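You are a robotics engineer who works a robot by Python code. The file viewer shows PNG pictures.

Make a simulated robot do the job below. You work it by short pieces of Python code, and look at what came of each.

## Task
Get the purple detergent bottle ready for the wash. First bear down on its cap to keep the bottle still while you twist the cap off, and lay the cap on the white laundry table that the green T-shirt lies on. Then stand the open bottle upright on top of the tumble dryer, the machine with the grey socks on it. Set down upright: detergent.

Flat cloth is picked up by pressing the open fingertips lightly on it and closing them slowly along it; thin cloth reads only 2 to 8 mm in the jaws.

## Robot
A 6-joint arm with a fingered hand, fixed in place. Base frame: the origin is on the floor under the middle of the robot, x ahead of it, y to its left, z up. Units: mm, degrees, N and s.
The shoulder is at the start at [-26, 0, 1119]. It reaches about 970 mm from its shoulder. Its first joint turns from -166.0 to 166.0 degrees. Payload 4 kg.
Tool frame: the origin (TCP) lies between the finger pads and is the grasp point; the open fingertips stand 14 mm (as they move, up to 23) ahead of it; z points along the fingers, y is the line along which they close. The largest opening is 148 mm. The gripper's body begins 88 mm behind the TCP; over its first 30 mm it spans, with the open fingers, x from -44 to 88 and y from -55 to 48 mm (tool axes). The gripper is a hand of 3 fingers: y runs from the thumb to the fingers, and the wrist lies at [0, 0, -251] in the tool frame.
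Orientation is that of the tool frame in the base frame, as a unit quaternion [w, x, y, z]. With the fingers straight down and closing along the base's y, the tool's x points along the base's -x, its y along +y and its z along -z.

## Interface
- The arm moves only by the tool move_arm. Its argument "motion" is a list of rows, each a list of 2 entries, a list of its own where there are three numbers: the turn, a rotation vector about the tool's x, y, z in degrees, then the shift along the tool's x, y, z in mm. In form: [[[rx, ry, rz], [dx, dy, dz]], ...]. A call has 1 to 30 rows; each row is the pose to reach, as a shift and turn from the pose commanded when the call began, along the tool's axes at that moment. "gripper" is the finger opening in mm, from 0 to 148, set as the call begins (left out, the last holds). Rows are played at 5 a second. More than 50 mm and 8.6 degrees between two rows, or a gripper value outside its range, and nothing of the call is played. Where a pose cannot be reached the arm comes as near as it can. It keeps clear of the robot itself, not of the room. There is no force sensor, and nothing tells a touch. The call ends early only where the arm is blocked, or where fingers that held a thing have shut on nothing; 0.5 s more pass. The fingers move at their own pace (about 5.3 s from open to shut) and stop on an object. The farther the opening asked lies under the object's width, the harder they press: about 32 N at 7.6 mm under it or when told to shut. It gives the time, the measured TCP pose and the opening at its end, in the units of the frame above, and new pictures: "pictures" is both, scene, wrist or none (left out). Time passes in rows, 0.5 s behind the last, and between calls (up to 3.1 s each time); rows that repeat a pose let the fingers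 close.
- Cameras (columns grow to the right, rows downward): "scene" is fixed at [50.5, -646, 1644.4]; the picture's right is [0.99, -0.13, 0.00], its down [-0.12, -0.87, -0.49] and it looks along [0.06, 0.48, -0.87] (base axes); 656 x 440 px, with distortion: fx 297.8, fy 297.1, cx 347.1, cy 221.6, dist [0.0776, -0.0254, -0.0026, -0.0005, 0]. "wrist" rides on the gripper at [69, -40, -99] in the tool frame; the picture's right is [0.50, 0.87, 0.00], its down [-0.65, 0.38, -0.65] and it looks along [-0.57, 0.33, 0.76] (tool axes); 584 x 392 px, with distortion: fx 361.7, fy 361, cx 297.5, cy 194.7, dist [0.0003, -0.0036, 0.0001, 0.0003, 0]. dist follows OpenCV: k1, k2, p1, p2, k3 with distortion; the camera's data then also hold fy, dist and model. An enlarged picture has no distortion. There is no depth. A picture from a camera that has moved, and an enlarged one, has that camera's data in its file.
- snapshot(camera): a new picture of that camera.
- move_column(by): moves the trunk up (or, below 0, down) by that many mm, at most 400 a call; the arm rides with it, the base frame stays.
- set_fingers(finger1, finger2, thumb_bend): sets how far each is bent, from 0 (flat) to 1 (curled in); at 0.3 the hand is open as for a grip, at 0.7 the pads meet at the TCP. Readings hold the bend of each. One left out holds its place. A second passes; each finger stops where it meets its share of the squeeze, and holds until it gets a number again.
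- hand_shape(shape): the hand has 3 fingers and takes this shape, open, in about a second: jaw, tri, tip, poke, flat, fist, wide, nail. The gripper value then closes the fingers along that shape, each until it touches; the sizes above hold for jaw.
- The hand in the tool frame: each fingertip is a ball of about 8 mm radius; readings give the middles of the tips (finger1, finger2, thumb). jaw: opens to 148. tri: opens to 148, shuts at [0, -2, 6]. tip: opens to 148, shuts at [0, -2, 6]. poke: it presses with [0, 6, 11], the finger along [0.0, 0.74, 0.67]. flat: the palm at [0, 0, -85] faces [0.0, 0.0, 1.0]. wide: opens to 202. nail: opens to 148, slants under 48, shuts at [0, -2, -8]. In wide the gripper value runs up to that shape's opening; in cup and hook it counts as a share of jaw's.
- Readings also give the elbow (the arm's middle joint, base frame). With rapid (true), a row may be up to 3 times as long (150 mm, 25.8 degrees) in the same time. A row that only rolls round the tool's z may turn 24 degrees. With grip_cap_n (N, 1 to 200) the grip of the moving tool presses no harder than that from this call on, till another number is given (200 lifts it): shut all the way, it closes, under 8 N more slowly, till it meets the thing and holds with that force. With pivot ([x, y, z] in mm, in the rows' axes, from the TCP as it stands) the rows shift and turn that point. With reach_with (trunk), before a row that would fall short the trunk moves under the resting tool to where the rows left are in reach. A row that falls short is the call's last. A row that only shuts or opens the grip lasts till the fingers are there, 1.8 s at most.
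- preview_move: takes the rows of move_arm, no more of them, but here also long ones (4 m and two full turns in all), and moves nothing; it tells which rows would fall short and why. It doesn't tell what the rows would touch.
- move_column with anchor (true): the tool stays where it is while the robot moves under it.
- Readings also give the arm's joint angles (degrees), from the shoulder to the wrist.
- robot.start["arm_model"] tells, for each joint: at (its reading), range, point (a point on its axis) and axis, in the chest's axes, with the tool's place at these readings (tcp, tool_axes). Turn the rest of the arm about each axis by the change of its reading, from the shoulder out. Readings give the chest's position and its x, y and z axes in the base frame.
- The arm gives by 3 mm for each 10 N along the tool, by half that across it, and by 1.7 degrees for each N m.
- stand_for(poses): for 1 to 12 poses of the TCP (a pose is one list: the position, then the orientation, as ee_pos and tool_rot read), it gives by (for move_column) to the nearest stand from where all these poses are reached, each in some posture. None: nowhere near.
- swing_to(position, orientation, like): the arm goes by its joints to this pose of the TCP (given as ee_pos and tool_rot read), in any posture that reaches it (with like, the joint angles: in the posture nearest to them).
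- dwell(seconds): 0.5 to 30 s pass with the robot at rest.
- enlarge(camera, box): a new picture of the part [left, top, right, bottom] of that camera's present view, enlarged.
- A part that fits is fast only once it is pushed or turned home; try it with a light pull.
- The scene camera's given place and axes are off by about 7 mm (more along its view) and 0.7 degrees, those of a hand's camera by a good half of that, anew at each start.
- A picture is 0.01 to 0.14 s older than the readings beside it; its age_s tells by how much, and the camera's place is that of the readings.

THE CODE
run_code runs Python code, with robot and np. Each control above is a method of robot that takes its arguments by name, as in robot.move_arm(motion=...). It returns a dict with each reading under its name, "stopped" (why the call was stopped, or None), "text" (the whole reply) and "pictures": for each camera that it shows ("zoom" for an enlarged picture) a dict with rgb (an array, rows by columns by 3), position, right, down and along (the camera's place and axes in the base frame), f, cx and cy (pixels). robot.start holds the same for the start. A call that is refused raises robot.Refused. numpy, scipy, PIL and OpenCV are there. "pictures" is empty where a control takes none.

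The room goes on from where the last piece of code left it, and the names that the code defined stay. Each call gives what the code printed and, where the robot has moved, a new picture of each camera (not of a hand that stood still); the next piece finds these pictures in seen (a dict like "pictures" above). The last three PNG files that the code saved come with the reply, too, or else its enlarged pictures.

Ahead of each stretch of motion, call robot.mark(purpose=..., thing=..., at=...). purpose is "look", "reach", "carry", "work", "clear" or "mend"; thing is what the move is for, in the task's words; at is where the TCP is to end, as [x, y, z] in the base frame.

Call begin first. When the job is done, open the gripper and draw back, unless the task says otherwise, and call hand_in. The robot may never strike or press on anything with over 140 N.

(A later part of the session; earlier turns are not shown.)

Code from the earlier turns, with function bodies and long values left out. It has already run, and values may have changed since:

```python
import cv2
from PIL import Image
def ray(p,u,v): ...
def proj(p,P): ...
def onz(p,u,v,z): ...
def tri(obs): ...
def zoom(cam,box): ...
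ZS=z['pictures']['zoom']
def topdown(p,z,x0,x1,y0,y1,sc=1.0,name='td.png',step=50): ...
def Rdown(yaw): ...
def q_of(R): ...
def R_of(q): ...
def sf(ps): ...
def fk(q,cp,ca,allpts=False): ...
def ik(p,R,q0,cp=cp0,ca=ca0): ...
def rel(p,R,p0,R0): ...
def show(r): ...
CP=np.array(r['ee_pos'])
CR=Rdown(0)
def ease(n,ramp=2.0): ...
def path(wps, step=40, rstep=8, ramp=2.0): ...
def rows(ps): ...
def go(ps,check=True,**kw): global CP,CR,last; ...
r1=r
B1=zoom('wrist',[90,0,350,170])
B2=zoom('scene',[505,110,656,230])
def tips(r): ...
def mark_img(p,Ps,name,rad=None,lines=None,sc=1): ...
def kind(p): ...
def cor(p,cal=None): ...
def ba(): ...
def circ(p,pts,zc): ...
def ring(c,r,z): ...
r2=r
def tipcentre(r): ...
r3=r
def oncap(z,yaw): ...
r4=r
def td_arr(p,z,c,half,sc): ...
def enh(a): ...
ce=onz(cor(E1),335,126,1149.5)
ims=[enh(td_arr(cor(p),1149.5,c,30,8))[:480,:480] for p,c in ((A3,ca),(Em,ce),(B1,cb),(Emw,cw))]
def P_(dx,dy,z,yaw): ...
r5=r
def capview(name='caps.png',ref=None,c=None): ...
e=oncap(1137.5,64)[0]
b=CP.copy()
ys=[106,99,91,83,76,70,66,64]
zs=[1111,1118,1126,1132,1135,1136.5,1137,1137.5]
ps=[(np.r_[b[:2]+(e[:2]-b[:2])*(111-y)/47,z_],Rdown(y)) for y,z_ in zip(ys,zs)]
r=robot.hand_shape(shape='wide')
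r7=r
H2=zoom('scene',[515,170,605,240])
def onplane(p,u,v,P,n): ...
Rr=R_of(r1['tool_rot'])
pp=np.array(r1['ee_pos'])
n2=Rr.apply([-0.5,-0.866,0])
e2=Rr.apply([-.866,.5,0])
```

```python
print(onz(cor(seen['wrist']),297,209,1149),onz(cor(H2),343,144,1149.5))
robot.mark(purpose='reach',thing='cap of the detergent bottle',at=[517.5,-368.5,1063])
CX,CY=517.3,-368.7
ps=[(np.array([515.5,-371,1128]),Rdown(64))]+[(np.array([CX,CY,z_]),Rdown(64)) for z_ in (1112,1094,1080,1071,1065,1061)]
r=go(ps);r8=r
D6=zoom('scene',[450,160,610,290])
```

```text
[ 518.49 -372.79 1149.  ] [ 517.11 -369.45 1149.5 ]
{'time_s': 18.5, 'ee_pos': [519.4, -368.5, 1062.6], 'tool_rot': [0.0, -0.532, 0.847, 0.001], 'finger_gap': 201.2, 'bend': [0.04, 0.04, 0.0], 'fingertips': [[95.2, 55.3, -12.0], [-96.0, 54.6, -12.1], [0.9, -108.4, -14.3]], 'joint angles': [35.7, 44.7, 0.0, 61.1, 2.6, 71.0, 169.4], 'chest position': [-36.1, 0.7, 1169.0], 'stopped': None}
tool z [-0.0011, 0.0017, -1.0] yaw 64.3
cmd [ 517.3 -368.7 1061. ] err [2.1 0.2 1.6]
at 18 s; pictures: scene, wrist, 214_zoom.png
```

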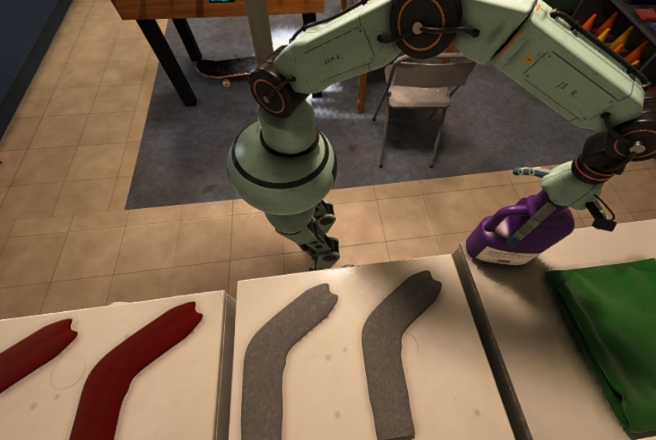

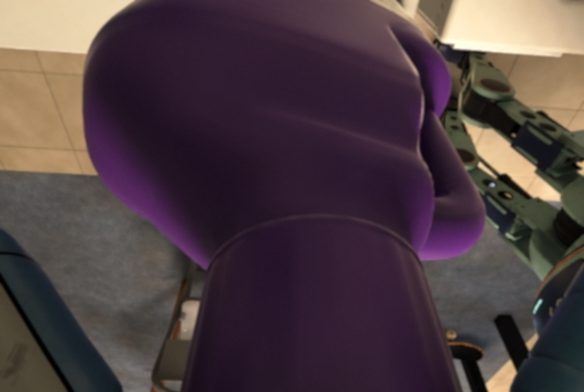

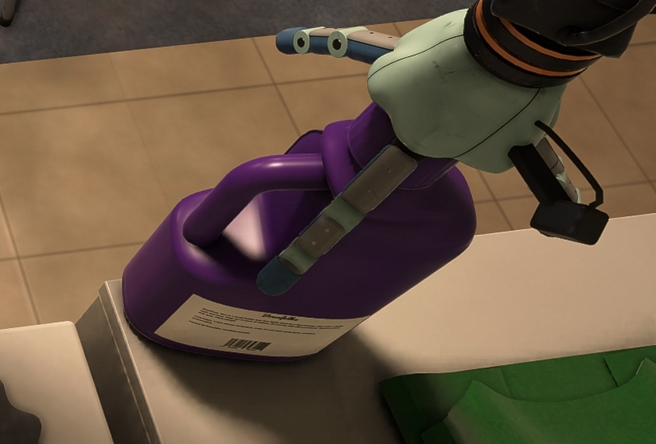

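```python
W8=seen['wrist']
robot.mark(purpose='work',thing='cap of the detergent bottle',at=[517.5,-368.5,1062])
def PC(z_,y): return (np.array([CX,CY,z_]),Rdown(y))
r=go([PC(1055,64),PC(1048,64),PC(1041,64),PC(1036,64),PC(1036,66),PC(1036,69.5),PC(1036,73),PC(1036,76)]);r9=r
D7=zoom('scene',[450,160,610,290])
```

```text
{'time_s': 20.5, 'ee_pos': [518.2, -369.2, 1055.2], 'tool_rot': [-0.003, -0.609, 0.793, -0.003], 'finger_gap': 201.2, 'bend': [0.03, 0.04, 0.0], 'fingertips': [[95.9, 55.2, -13.4], [-96.0, 54.6, -12.1], [0.9, -108.4, -14.3]], 'joint angles': [35.5, 45.3, 0.0, 61.4, 2.1, 70.0, 159.0], 'chest position': [-38.1, 1.3, 1169.9], 'stopped': None}
tool z [-0.0011, -0.0084, -1.0] yaw 75.0
cmd [ 517.3 -368.7 1036. ] err [ 0.9 -0.5 19.2]
at 20 s; pictures: scene, wrist, 218_zoom.png
```

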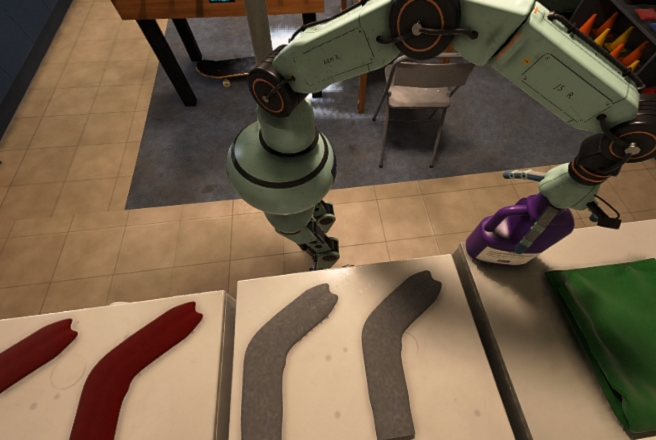

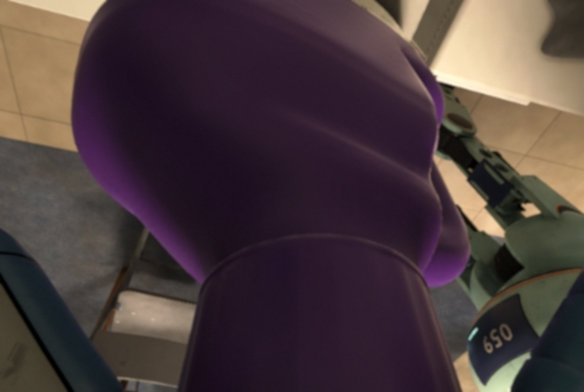

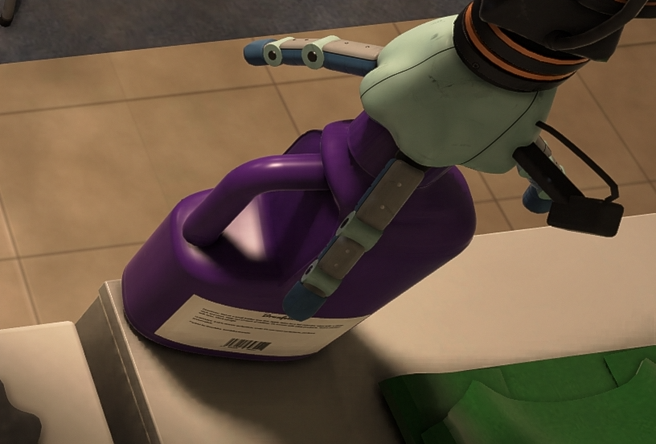

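```python
W9=seen['wrist']
def avg(cam,box,n=4):
    Es=[zoom(cam,box) for i in range(n)]
    E=dict(Es[0]);E['rgb']=np.mean([e['rgb'] for e in Es],0);return E
def unwrap(p,c,a0=-170,a1=30,z0=1100,z1=1150,r=27.3,sc=10):
    A,Z=np.meshgrid(np.radians(np.arange(a0,a1,.2)),np.arange(z1,z0,-1/sc))
    P=np.c_[c[0]+r*np.cos(A.ravel()),c[1]+r*np.sin(A.ravel()),Z.ravel()]
    uv=proj(p,P).reshape(A.shape+(2,)).astype(np.float32)
    return cv2.remap(np.ascontiguousarray(p['rgb']).astype(np.float32),uv[...,0],uv[...,1],cv2.INTER_CUBIC)
def enh2(a,s1=1.2,s2=8,g_=1500):
    g=cv2.GaussianBlur(a.astype(np.float32).mean(2),(0,0),s1);b=cv2.GaussianBlur(g,(0,0),s2)
    return np.clip(128+(g-b)/(b+5)*g_,0,255).astype(np.uint8)
K9=avg('wrist',[170,200,470,392])
Image.fromarray(np.vstack([cv2.resize(enh2(w['rgb'])[190:,150:490],None,fx=3,fy=3,interpolation=cv2.INTER_CUBIC) for w in (W8,W9)])).save('u.png')
Image.fromarray(cv2.resize(enh2(K9['rgb'],1.8,14,2000),None,fx=1.6,fy=1.6)).save('k9.png')
u8=enh2(unwrap(cor(W8),(518,-370)),3,25);u9=enh2(unwrap(cor(K9),(518,-370)),3,25)
Image.fromarray(np.vstack([u8,u9])).save('u2.png')
```

```text
at 20 s; pictures: u.png, k9.png, u2.png
```

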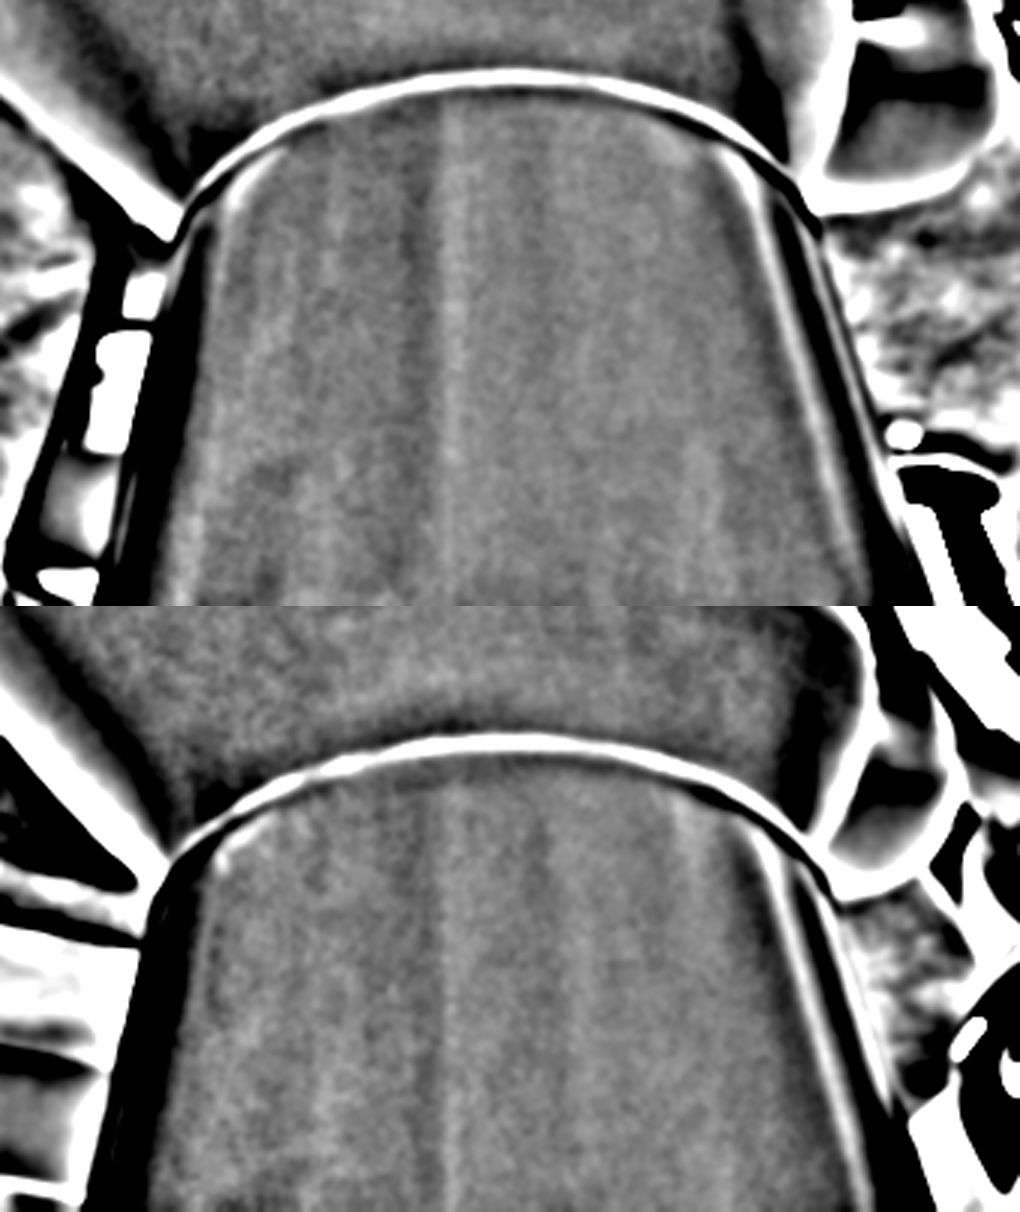

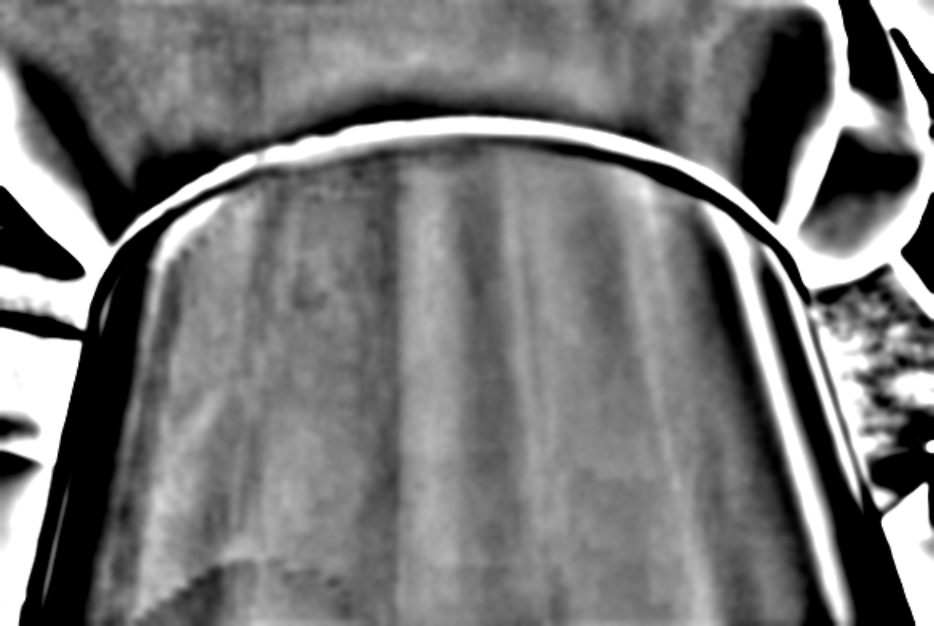

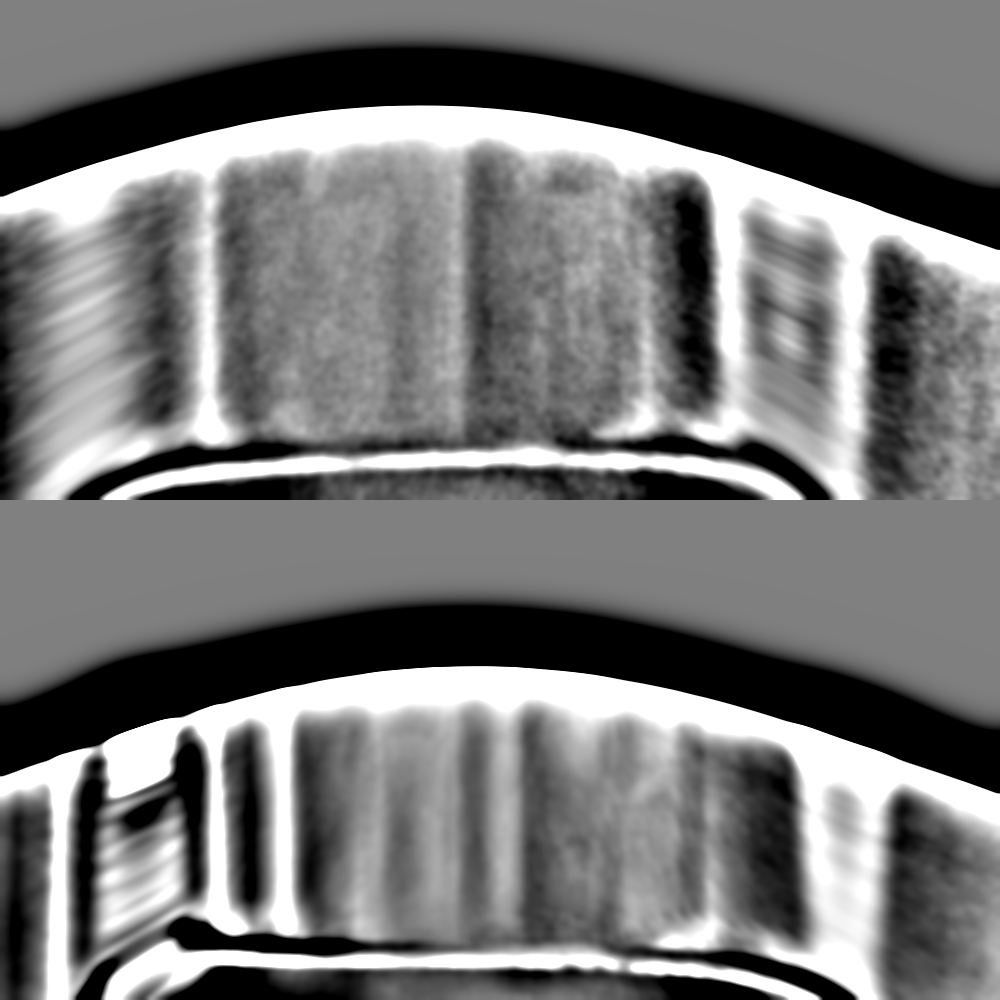

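```python
robot.mark(purpose='work',thing='cap of the detergent bottle',at=[517.5,-368.5,1056])
r=go([PC(1033,78),PC(1032,83),PC(1032,89),PC(1032,96),PC(1032,103),PC(1032,110),PC(1032,115)]);r10=r
D8=zoom('scene',[450,160,610,290])
K10=avg('wrist',[170,200,470,392])
Image.fromarray(D8['rgb']).save('d8.png')
Image.fromarray(np.vstack([enh2(k['rgb'],1.8,14,2000) for k in (K9,K10)])).save('k10.png')
```

```text
{'time_s': 22.4, 'ee_pos': [518.8, -367.2, 1055.9], 'tool_rot': [0.003, 0.843, -0.539, 0.004], 'finger_gap': 201.2, 'bend': [0.01, 0.02, 0.0], 'fingertips': [[95.4, 55.8, -12.6], [-96.3, 56.1, -14.3], [0.9, -108.4, -14.3]], 'joint angles': [35.4, 45.2, 0.0, 61.6, 2.1, 69.6, 119.2], 'chest position': [-39.7, 1.7, 1171.4], 'stopped': None}
tool z [0.0035, -0.0094, -1.0] yaw 114.8
cmd [ 517.3 -368.7 1032. ] err [ 1.5  1.5 23.9]
at 22 s; pictures: scene, wrist, d8.png, k10.png
```

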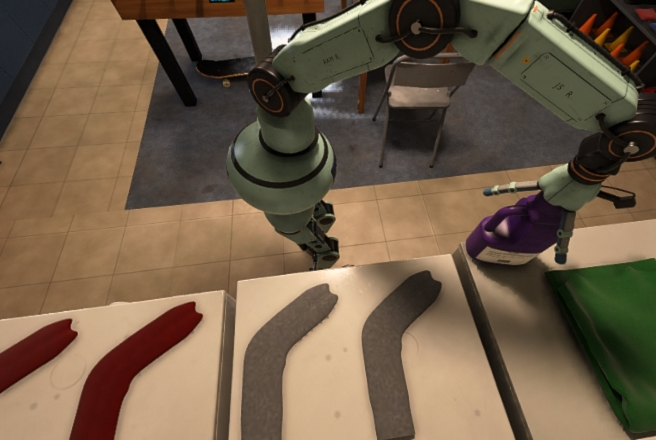

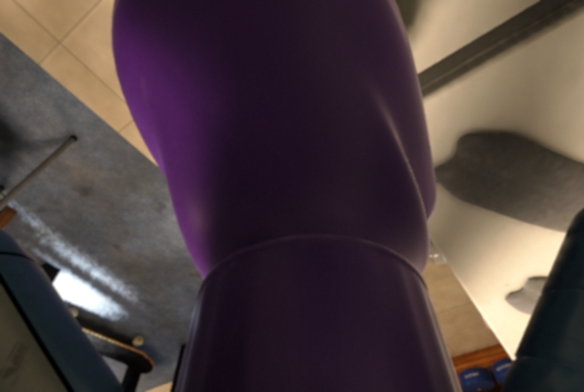

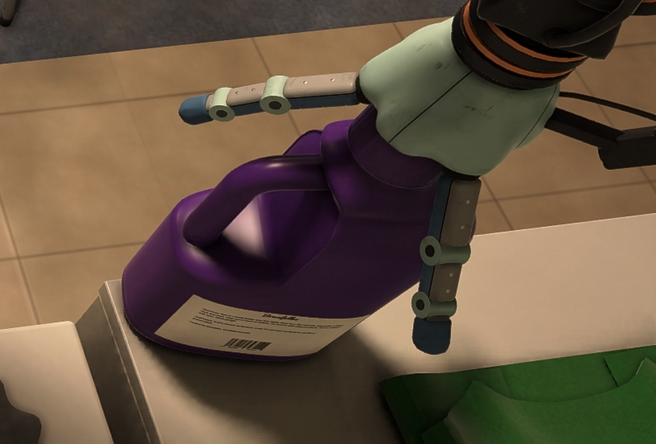

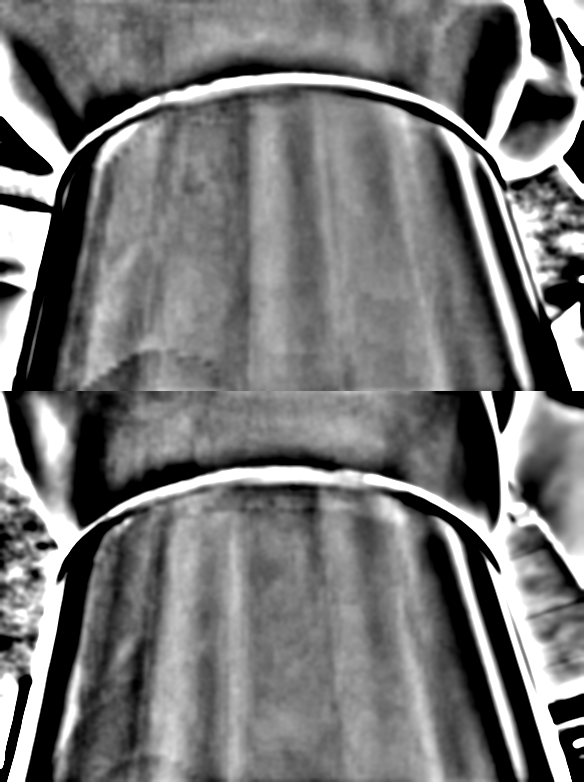

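```python
# handle centre line from the first picture (bottle along x), and its direction now
H=[onplane(cor(ZS),u,v,np.array([0,-369,0]),np.array([0,1,0])) for u,v in ((322,180),(295,185),(270,192),(250,202),(235,216),(220,232),(205,248))]
for X in H:
    rr=517.5-X[0];d=(rr-33)*0.741+(X[2]-1154)*0.671
    print(X,round(rr,1),'dist to finger axis',round(-d,1))
mark_img(cor(B1),[],'h1.png',lines=[np.array(H)],sc=1.5)
Rr=R_of(r7['tool_rot']);pp=np.array(r7['ee_pos'])
Rr=R_of(r8['tool_rot']);pp=np.array(r8['ee_pos'])
n2=Rr.apply([-0.5,-0.866,0]);e2=Rr.apply([-.866,.5,0])
for u,v in ((336,44),(301,43)):
    X=onplane(cor(D6),u,v,pp+10*n2*np.sign((B2['position']-pp)@n2),n2)-pp;print('f2 knuckle',round(X@e2,1),round(-X[2],1))
```

```text
[ 486.5  -369.   1078.87] 31.0 dist to finger axis 51.9
[ 469.63 -369.   1076.43] 47.9 dist to finger axis 41.0
[ 455.7  -369.   1070.68] 61.8 dist to finger axis 34.6
[ 447.64 -369.   1059.41] 69.9 dist to finger axis 36.2
[ 446.24 -369.   1040.52] 71.3 dist to finger axis 47.8
[ 446.31 -369.   1017.3 ] 71.2 dist to finger axis 63.4
[ 446.39 -369.    992.66] 71.1 dist to finger axis 80.0
f2 knuckle 73.6 -60.0
f2 knuckle 94.0 -35.3
at 22 s; pictures: h1.png
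```

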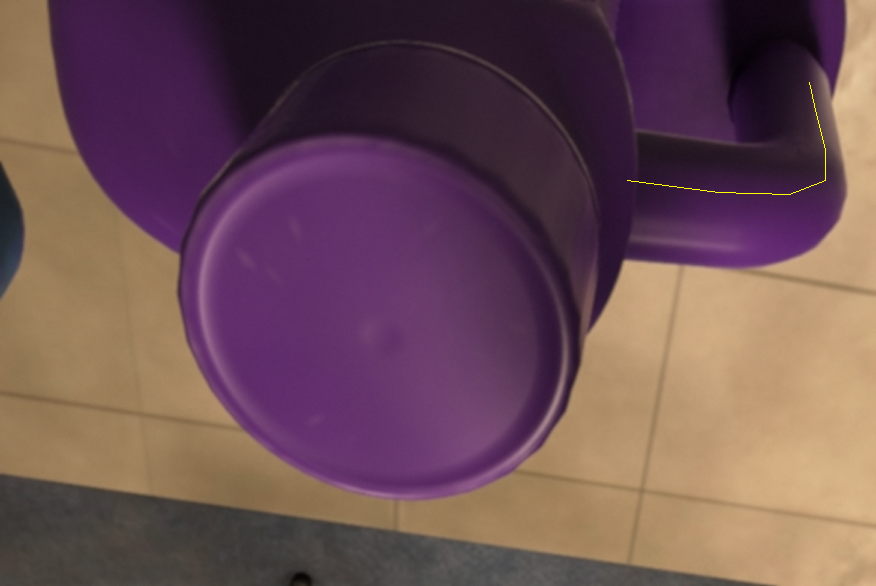

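```python
BOX=[520,185,575,225]
L0=avg('scene',BOX)
robot.mark(purpose='work',thing='cap of the detergent bottle',at=[517.5,-368.5,1057])
r=go([PC(1039,122)]+[PC(1039,y) for y in (134,150,168,186,204,222,240,258,274,286,292)]);r11=r
D9=zoom('scene',[450,160,610,290])
L1=avg('scene',BOX)
K11=avg('wrist',[170,200,470,392])
Image.fromarray(D9['rgb']).save('d9.png')
def gam(a,g=.55): return (255*(np.clip(a,0,255)/255)**g).astype(np.uint8)
Image.fromarray(np.hstack([gam(L0['rgb']),gam(L1['rgb'])])).save('l.png')
Image.fromarray(np.vstack([enh2(k['rgb'],1.8,14,2000) for k in (K10,K11)])).save('k11.png')
```

```text
{'time_s': 25.3, 'ee_pos': [518.0, -368.9, 1058.2], 'tool_rot': [0.009, 0.559, 0.829, 0.0], 'finger_gap': 200.5, 'bend': [0.0, 0.06, 0.0], 'fingertips': [[104.3, 60.9, -23.1], [-93.3, 54.8, -10.2], [0.9, -108.4, -14.3]], 'joint angles': [35.7, 44.4, 0.0, 62.8, 2.6, 68.8, -58.6], 'chest position': [-38.5, 1.5, 1169.5], 'stopped': None}
tool z [0.0149, -0.0101, -0.9998] yaw -68.0
cmd [ 517.3 -368.7 1039. ] err [ 0.7 -0.2 19.2]
at 25 s; pictures: scene, wrist, d9.png, l.png, k11.png
```

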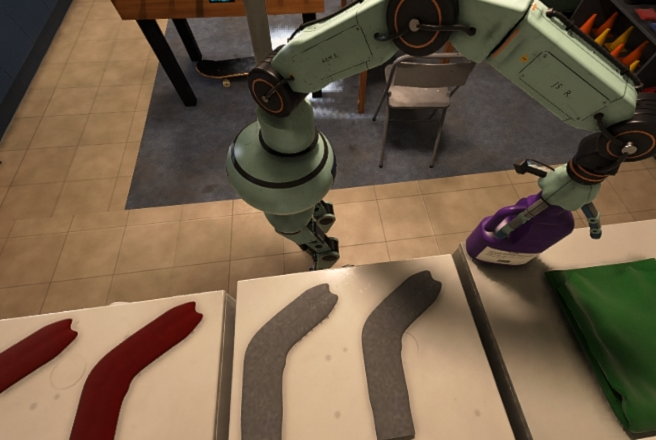

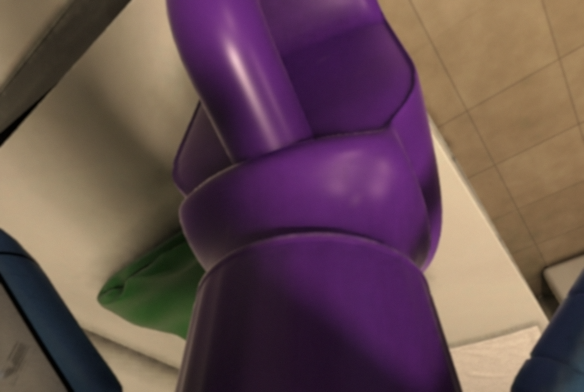

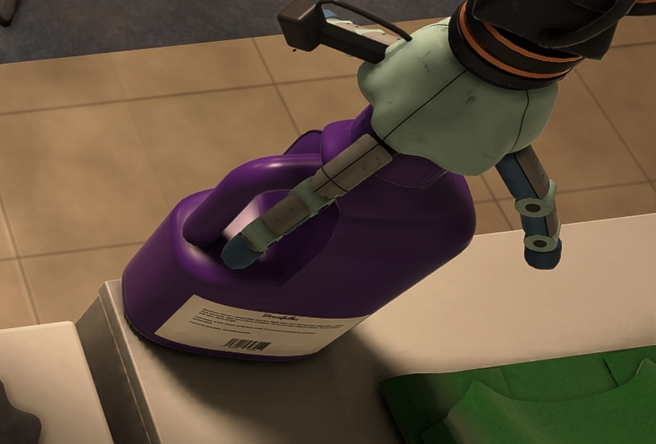

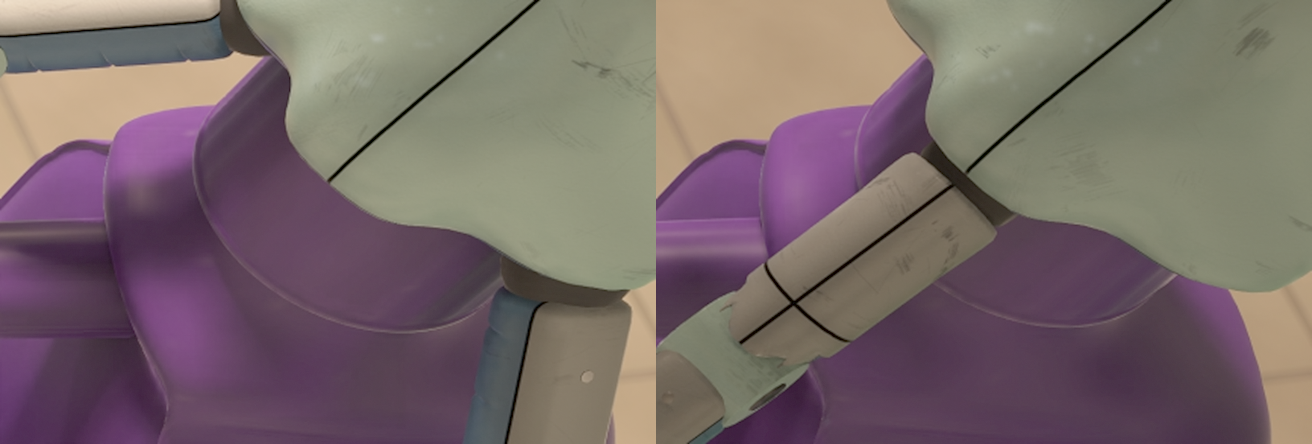

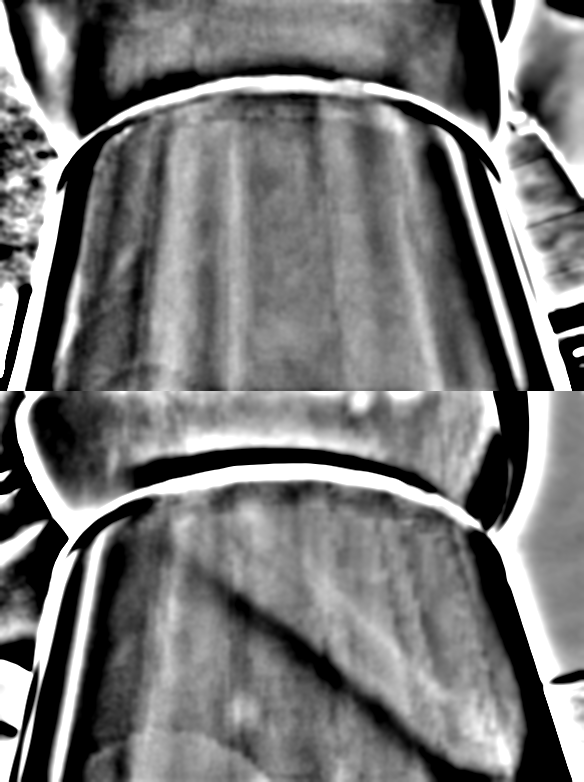

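```python
robot.mark(purpose='reach',thing='cap of the detergent bottle',at=[517.5,-368.5,1141])
CX,CY=517.0,-368.2
r=go([PC(z_,y) for z_,y in ((1048,292),(1058,292),(1069,292),(1083,288),(1099,280),(1115,272),(1128,264),(1137,256),(1141,248),(1141,234),(1141,216),(1141,196),(1141,176),(1141,156),(1141,138),(1141,126),(1141,120))],gripper=66);r12=r
D10=zoom('scene',[450,160,610,290])
L2=avg('scene',BOX)
Image.fromarray(D10['rgb']).save('d10.png')
Image.fromarray(np.hstack([gam(L1['rgb']),gam(L2['rgb'])])).save('l.png')
cv12=capview(ref=ims[0],c=(519.5,-368))
```

```text
{'time_s': 29.2, 'ee_pos': [518.2, -367.7, 1141.9], 'tool_rot': [0.001, 0.865, -0.502, -0.001], 'finger_gap': 83.6, 'bend': [0.57, 0.57, 0.41], 'fingertips': [[29.5, 14.9, 4.2], [-30.0, 16.1, 3.5], [-0.2, -62.6, 7.9]], 'joint angles': [35.9, 42.2, 0.0, 52.6, 2.3, 82.1, 114.1], 'chest position': [-36.6, -0.9, 1169.6], 'stopped': None}
tool z [-0.0027, -0.0007, -1.0] yaw 119.7
cmd [ 517.  -368.2 1141. ] err [1.2 0.5 0.9]
at 30 s; pictures: scene, wrist, d10.png, l.png, caps.png
```

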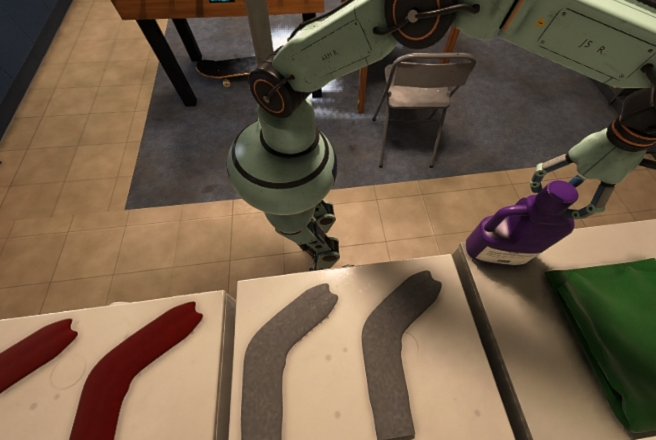

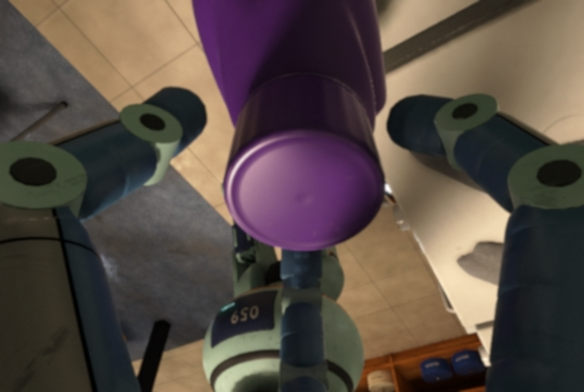

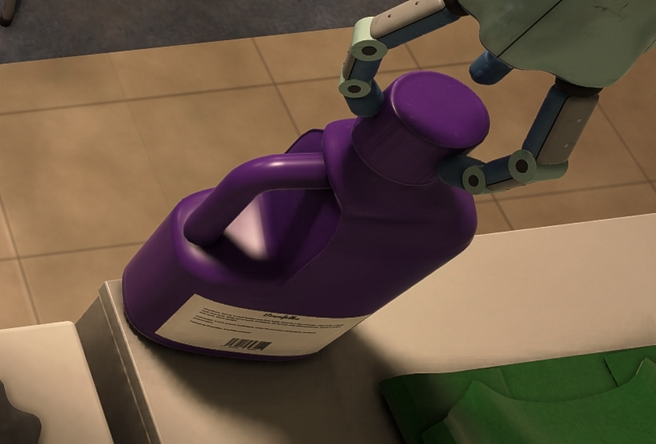

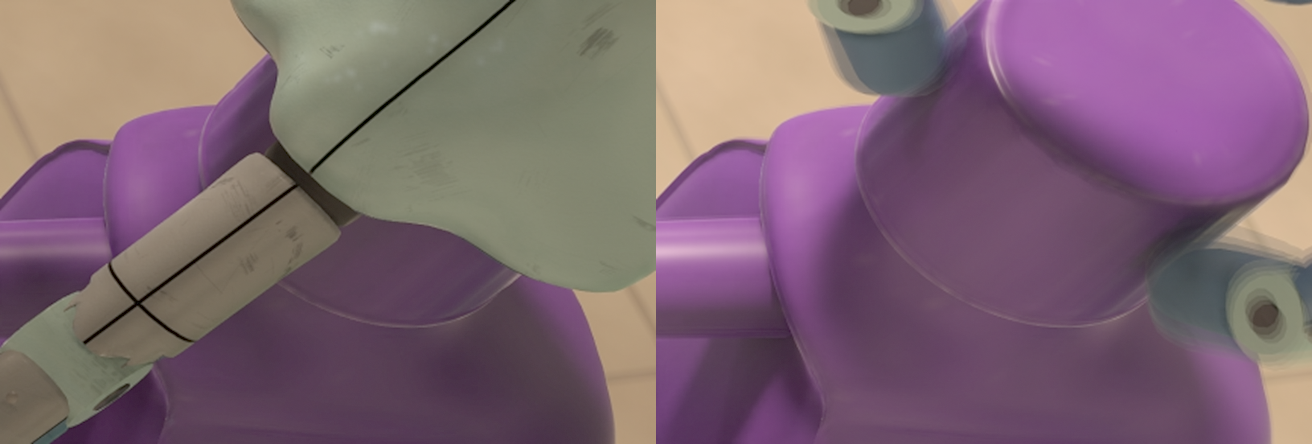

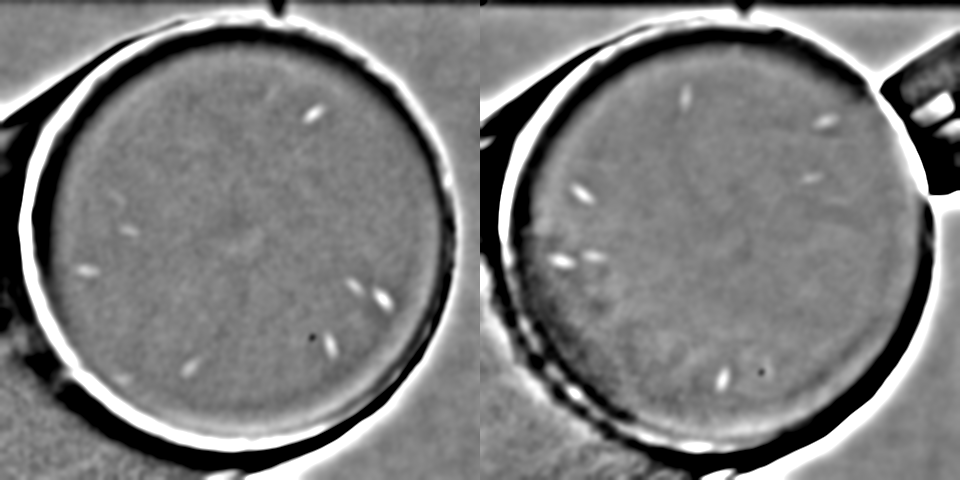

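```python
w=robot.snapshot(camera='wrist')['pictures']['wrist'];Image.fromarray(w['rgb']).save('w.png')
D11=zoom('scene',[450,160,610,290]);Image.fromarray(D11['rgb']).save('d11.png')
```

```text
at 30 s; pictures: w.png, d11.png
```

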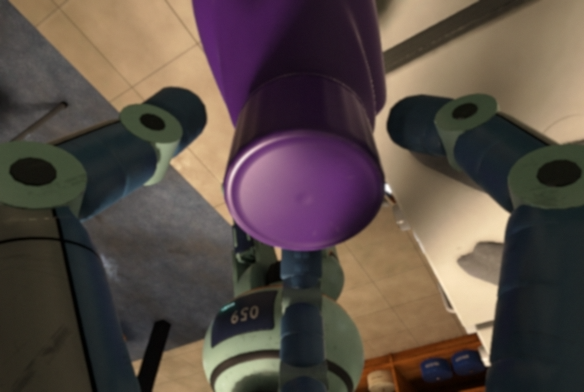

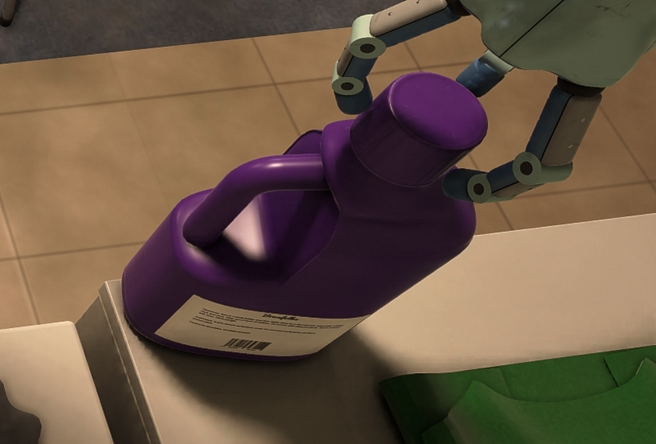

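```python
robot.mark(purpose='work',thing='cap of the detergent bottle',at=[517.5,-368.5,1140])
r=go([PC(1141,120)]*4+[PC(1138,120),PC(1135,120)],gripper=0,grip_cap_n=22);r13=r
print(tipcentre(r))
D12=zoom('scene',[450,160,610,290])
```

```text
{'time_s': 31.6, 'ee_pos': [516.4, -369.1, 1141.6], 'tool_rot': [0.001, 0.866, -0.501, 0.0], 'finger_gap': 55.3, 'bend': [0.58, 0.56, 0.55], 'fingertips': [[28.1, 14.5, 5.3], [-31.0, 17.0, 4.9], [0.4, -33.4, 3.9]], 'joint angles': [35.9, 42.4, 0.0, 52.5, 2.3, 81.9, 114.0], 'chest position': [-37.3, -0.7, 1170.4], 'stopped': None}
tool z [-0.001, -0.0017, -1.0] yaw 119.9
cmd [ 517.  -368.2 1135. ] err [-0.6 -0.9  6.6]
(array([-2.12,  0.01]), np.float64(33.50862420032139), np.float64(4.7))
at 32 s; pictures: scene, wrist, 263_zoom.png
```

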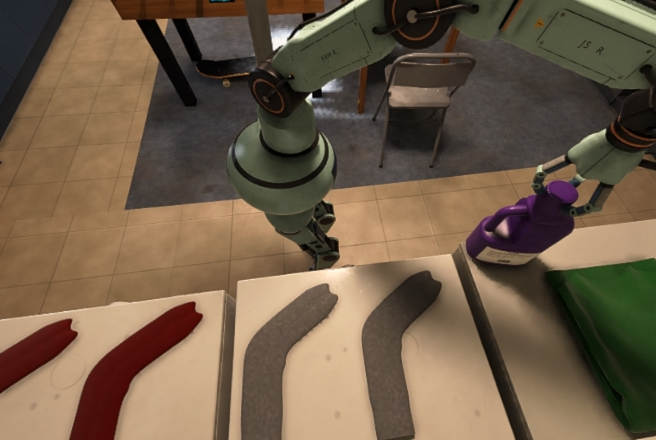

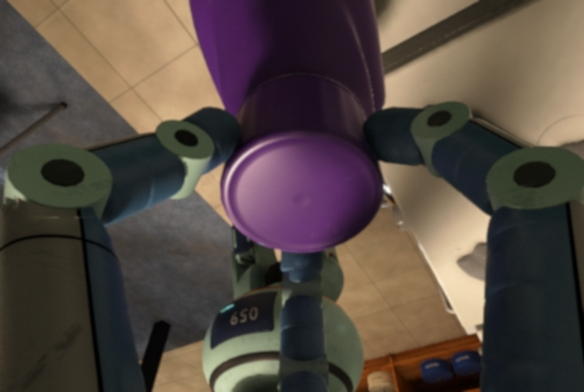

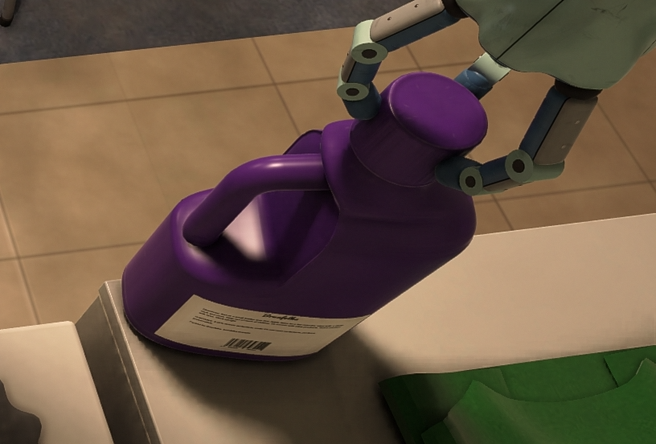

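```python
PIV=np.array([-2.2,0,0]);AXIS=CP+CR.apply(PIV);YAW=120
def twist(angs):
    global CP,CR,YAW
    try:
        r=robot.move_arm(motion=[[[0,0,-float(a)],[0,0,0]] for a in angs],pivot=list(map(float,PIV)))
    except robot.Refused as e:
        print('refused',e);n=int(np.ceil(angs[-1]/8.4))
        r=robot.move_arm(motion=[[[0,0,-float(a)],[0,0,0]] for a in np.arange(1,n+1)*angs[-1]/n],pivot=list(map(float,PIV)))
    YAW+=angs[-1];CP,CR=oncap(CP[2],YAW);show(r);print('cmd',CP,'err',np.array(r['ee_pos'])-CP,tipcentre(r));return r
L3=avg('scene',BOX)
robot.mark(purpose='work',thing='cap of the detergent bottle',at=[517.5,-368.5,1143])
r=twist([6,17,32,49,66,83,100,116,128,135]);r14=r
D13=zoom('scene',[450,160,610,290]);L4=avg('scene',BOX)
Image.fromarray(D13['rgb']).save('d13.png')
Image.fromarray(np.hstack([gam(L3['rgb']),gam(L4['rgb'])])).save('l.png')
```

```text
{'time_s': 34.1, 'ee_pos': [517.8, -364.7, 1141.3], 'tool_rot': [0.002, 0.794, 0.607, -0.002], 'finger_gap': 55.4, 'bend': [0.58, 0.56, 0.55], 'fingertips': [[27.4, 16.2, 5.1], [-31.0, 17.0, 4.9], [0.4, -33.4, 3.9]], 'joint angles': [35.6, 41.6, 0.0, 53.9, 2.2, 81.1, -20.6], 'chest position': [-37.2, -0.8, 1170.3], 'stopped': None}
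tool z [-0.0007, -0.0056, -1.0] yaw -105.2
cmd [ 516.47 -364.17 1135.  ] err [ 1.33 -0.53  6.3 ] (array([-2.03,  0.07]), np.float64(33.55747598151983), np.float64(4.633333333333334))
at 34 s; pictures: scene, wrist, d13.png, l.png
```

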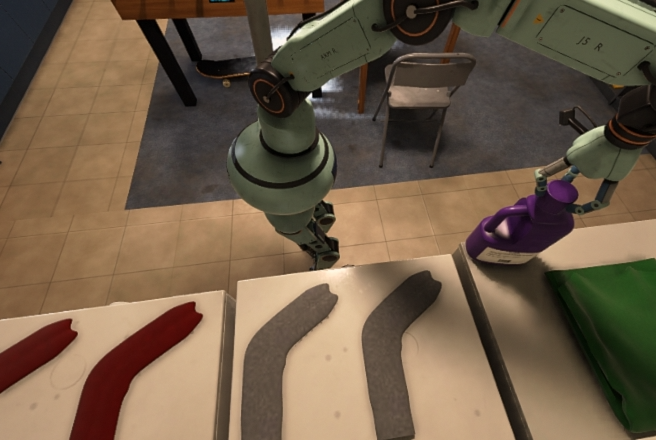

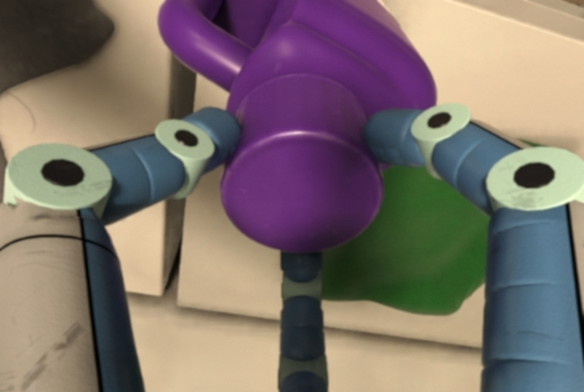

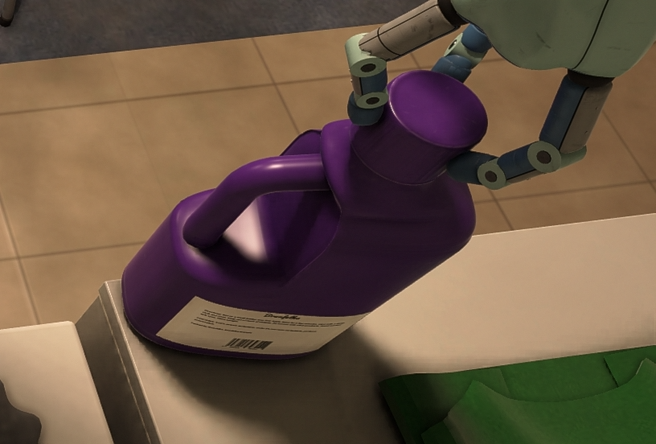

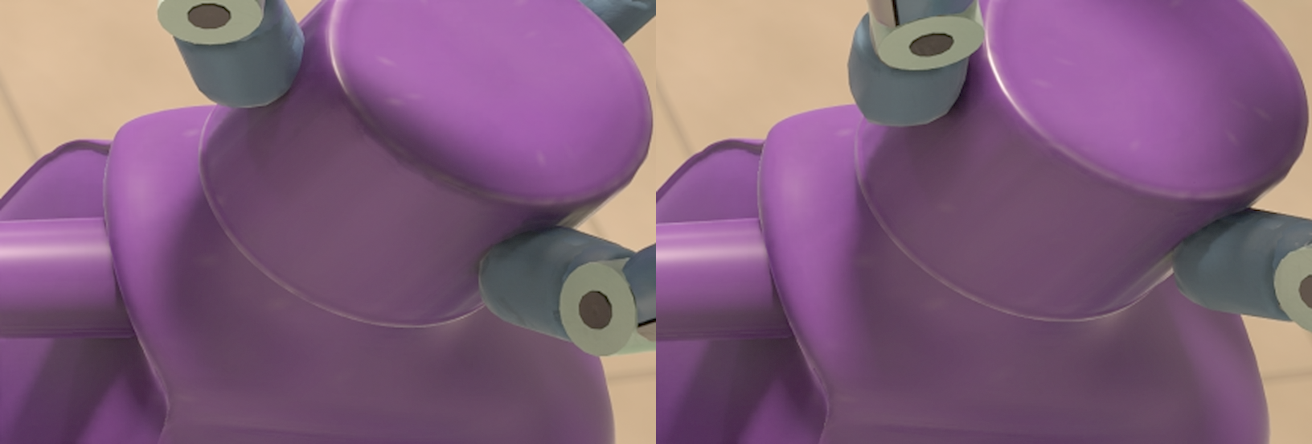

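```python
robot.mark(purpose='carry',thing='cap of the detergent bottle',at=[482,-505,892])
r=go([oncap(1140,255),oncap(1145,255),oncap(1151,255)]);r15=r
D14=zoom('scene',[450,160,610,290]);L5=avg('scene',BOX)
Image.fromarray(D14['rgb']).save('d14.png')
Image.fromarray(np.hstack([gam(L4['rgb']),gam(L5['rgb'])])).save('l.png')
```

```text
{'time_s': 35.2, 'ee_pos': [518.3, -365.5, 1151.3], 'tool_rot': [0.0, 0.795, 0.607, -0.002], 'finger_gap': 55.1, 'bend': [0.58, 0.56, 0.55], 'fingertips': [[28.3, 15.3, 4.9], [-31.0, 17.0, 4.9], [0.4, -33.4, 3.9]], 'joint angles': [35.7, 41.8, 0.0, 51.6, 2.2, 83.4, -20.7], 'chest position': [-36.6, 0.8, 1170.2], 'stopped': None}
tool z [-0.0032, -0.0024, -1.0] yaw -105.3
cmd [ 516.47 -364.17 1151.  ] err [ 1.83 -1.33  0.3 ]
at 35 s; pictures: scene, wrist, d14.png, l.png
```

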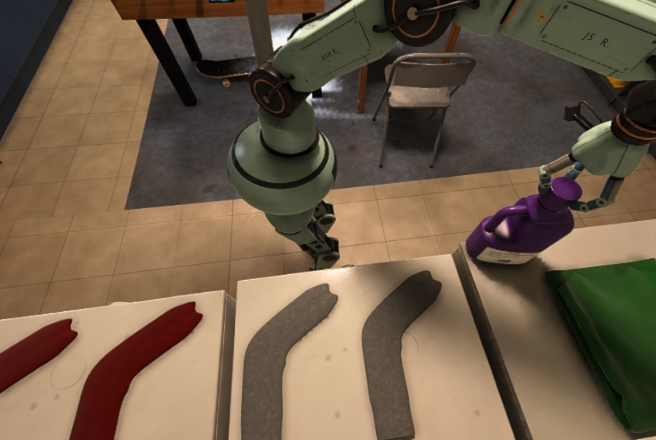

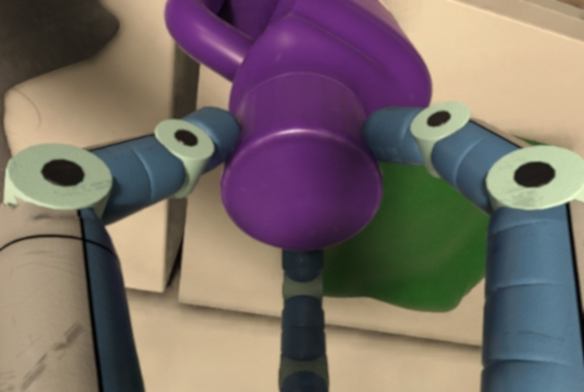

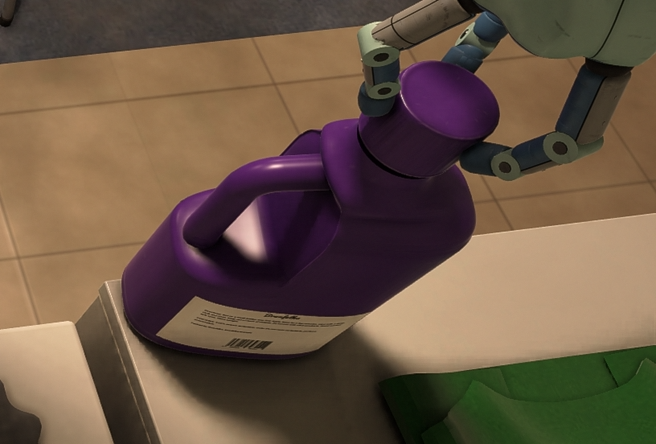

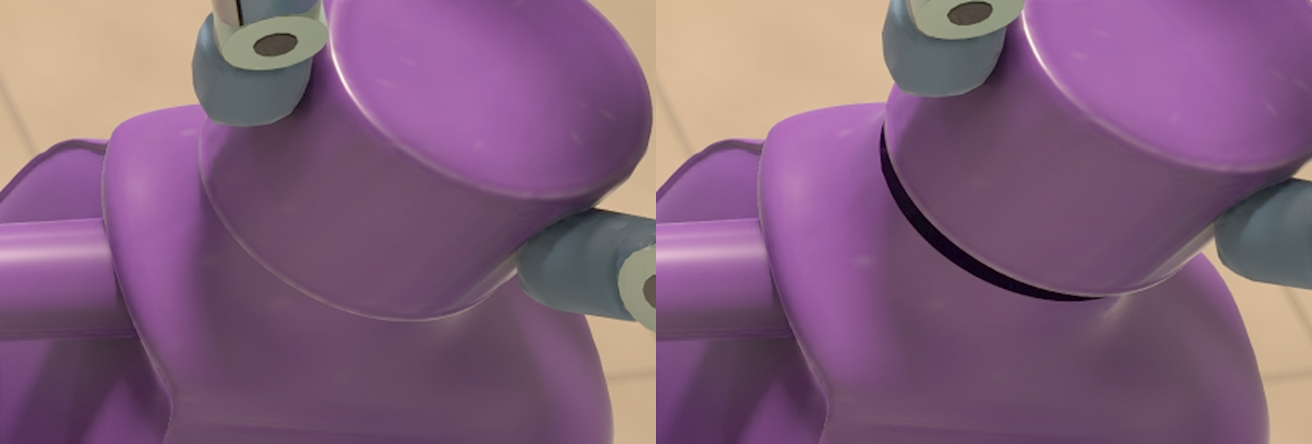

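```python
robot.mark(purpose='carry',thing='cap of the detergent bottle',at=[484,-506,889])
x0,y0=CP[:2]
ps=[(np.array([x0,y0-.7,1163.]),Rdown(255)),(np.array([x0,y0-1,1180.]),Rdown(255))]
wp=[(x0-1,y0-4,1196,257),(510,-388,1203,264),(502,-422,1200,272),(494,-458,1186,280),(488,-487,1162,288),(485,-502,1126,296),(484,-506,1084,304),(484,-506,1042,312),(484,-506,1000,319),(484,-506,962,324),(484,-506,934,325),(484,-506,918,325)]
ps+=[(np.array(w[:3],float),Rdown(w[3])) for w in wp]
q=np.array(r['joint angles'])
for p,R in ps:
    q,e=ik(p,R,q,np.array(r['chest position']),np.array(r['chest axes']));assert e<1,(p,q,e)
print(q)
r=go(ps);r16=r
M1=avg('scene',[470,170,620,340],2)
Image.fromarray(M1['rgb']).save('m1.png')
```

```text
Traceback (most recent call last):
  File "code38", line 9, in <module>
    q,e=ik(p,R,q,np.array(r['chest position']),np.array(r['chest axes']));assert e<1,(p,q,e)
                                                                                 ^^^
AssertionError: (array([ 494., -458., 1186.]), array([ 43.7,  59.7,   0. ,  12.1,   2.9, 105.3, -52.8]), 6.2)
at 35 s; pictures: none, as the robot has not moved
```

```python
robot.mark(purpose='carry',thing='cap of the detergent bottle',at=[482,-502,889])
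ps=[(np.array([x0,y0-.7,1163.]),Rdown(255)),(np.array([x0,y0-1,1180.]),Rdown(255))]
wp=[(x0-2,y0-4,1195,257),(501,-387,1201,264),(485,-416,1198,272),(472,-448,1184,280),(467,-474,1158,288),(470,-488,1122,296),(475,-495,1082,304),(479,-499,1040,312),(482,-502,1000,319),(482,-502,962,324),(482,-502,934,325),(482,-502,918,325)]
ps+=[(np.array(w[:3],float),Rdown(w[3])) for w in wp]
q=np.array(r['joint angles']);el=[]
for p,R in ps:
    q,e=ik(p,R,q,np.array(r['chest position']),np.array(r['chest axes']));assert e<1,(p,q,e);el.append(float(q[3]))
print(el);assert min(el)>22
r=go(ps);r16=r
M1=avg('scene',[470,170,620,340],2)
Image.fromarray(M1['rgb'].astype(np.uint8)).save('m1.png')
```

```text
[50.4, 47.2, 43.9, 42.3, 39.8, 36.0, 32.5, 32.3, 34.2, 36.5, 37.7, 40.0, 40.8, 41.0]
{'time_s': 38.4, 'ee_pos': [481.5, -502.7, 917.6], 'tool_rot': [-0.001, 0.3, 0.954, -0.002], 'finger_gap': 55.1, 'bend': [0.58, 0.56, 0.55], 'fingertips': [[26.4, 15.0, 5.2], [-31.0, 17.0, 4.9], [0.4, -33.4, 3.9]], 'joint angles': [45.8, 67.2, 0.0, 41.6, 2.8, 68.5, -101.9], 'chest position': [-36.6, 0.7, 1170.3], 'stopped': None}
tool z [-0.0031, -0.0032, -1.0] yaw -34.9
cmd [ 482. -502.  918.] err [-0.5 -0.7 -0.4]
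at 38 s; pictures: scene, wrist, m1.png
```

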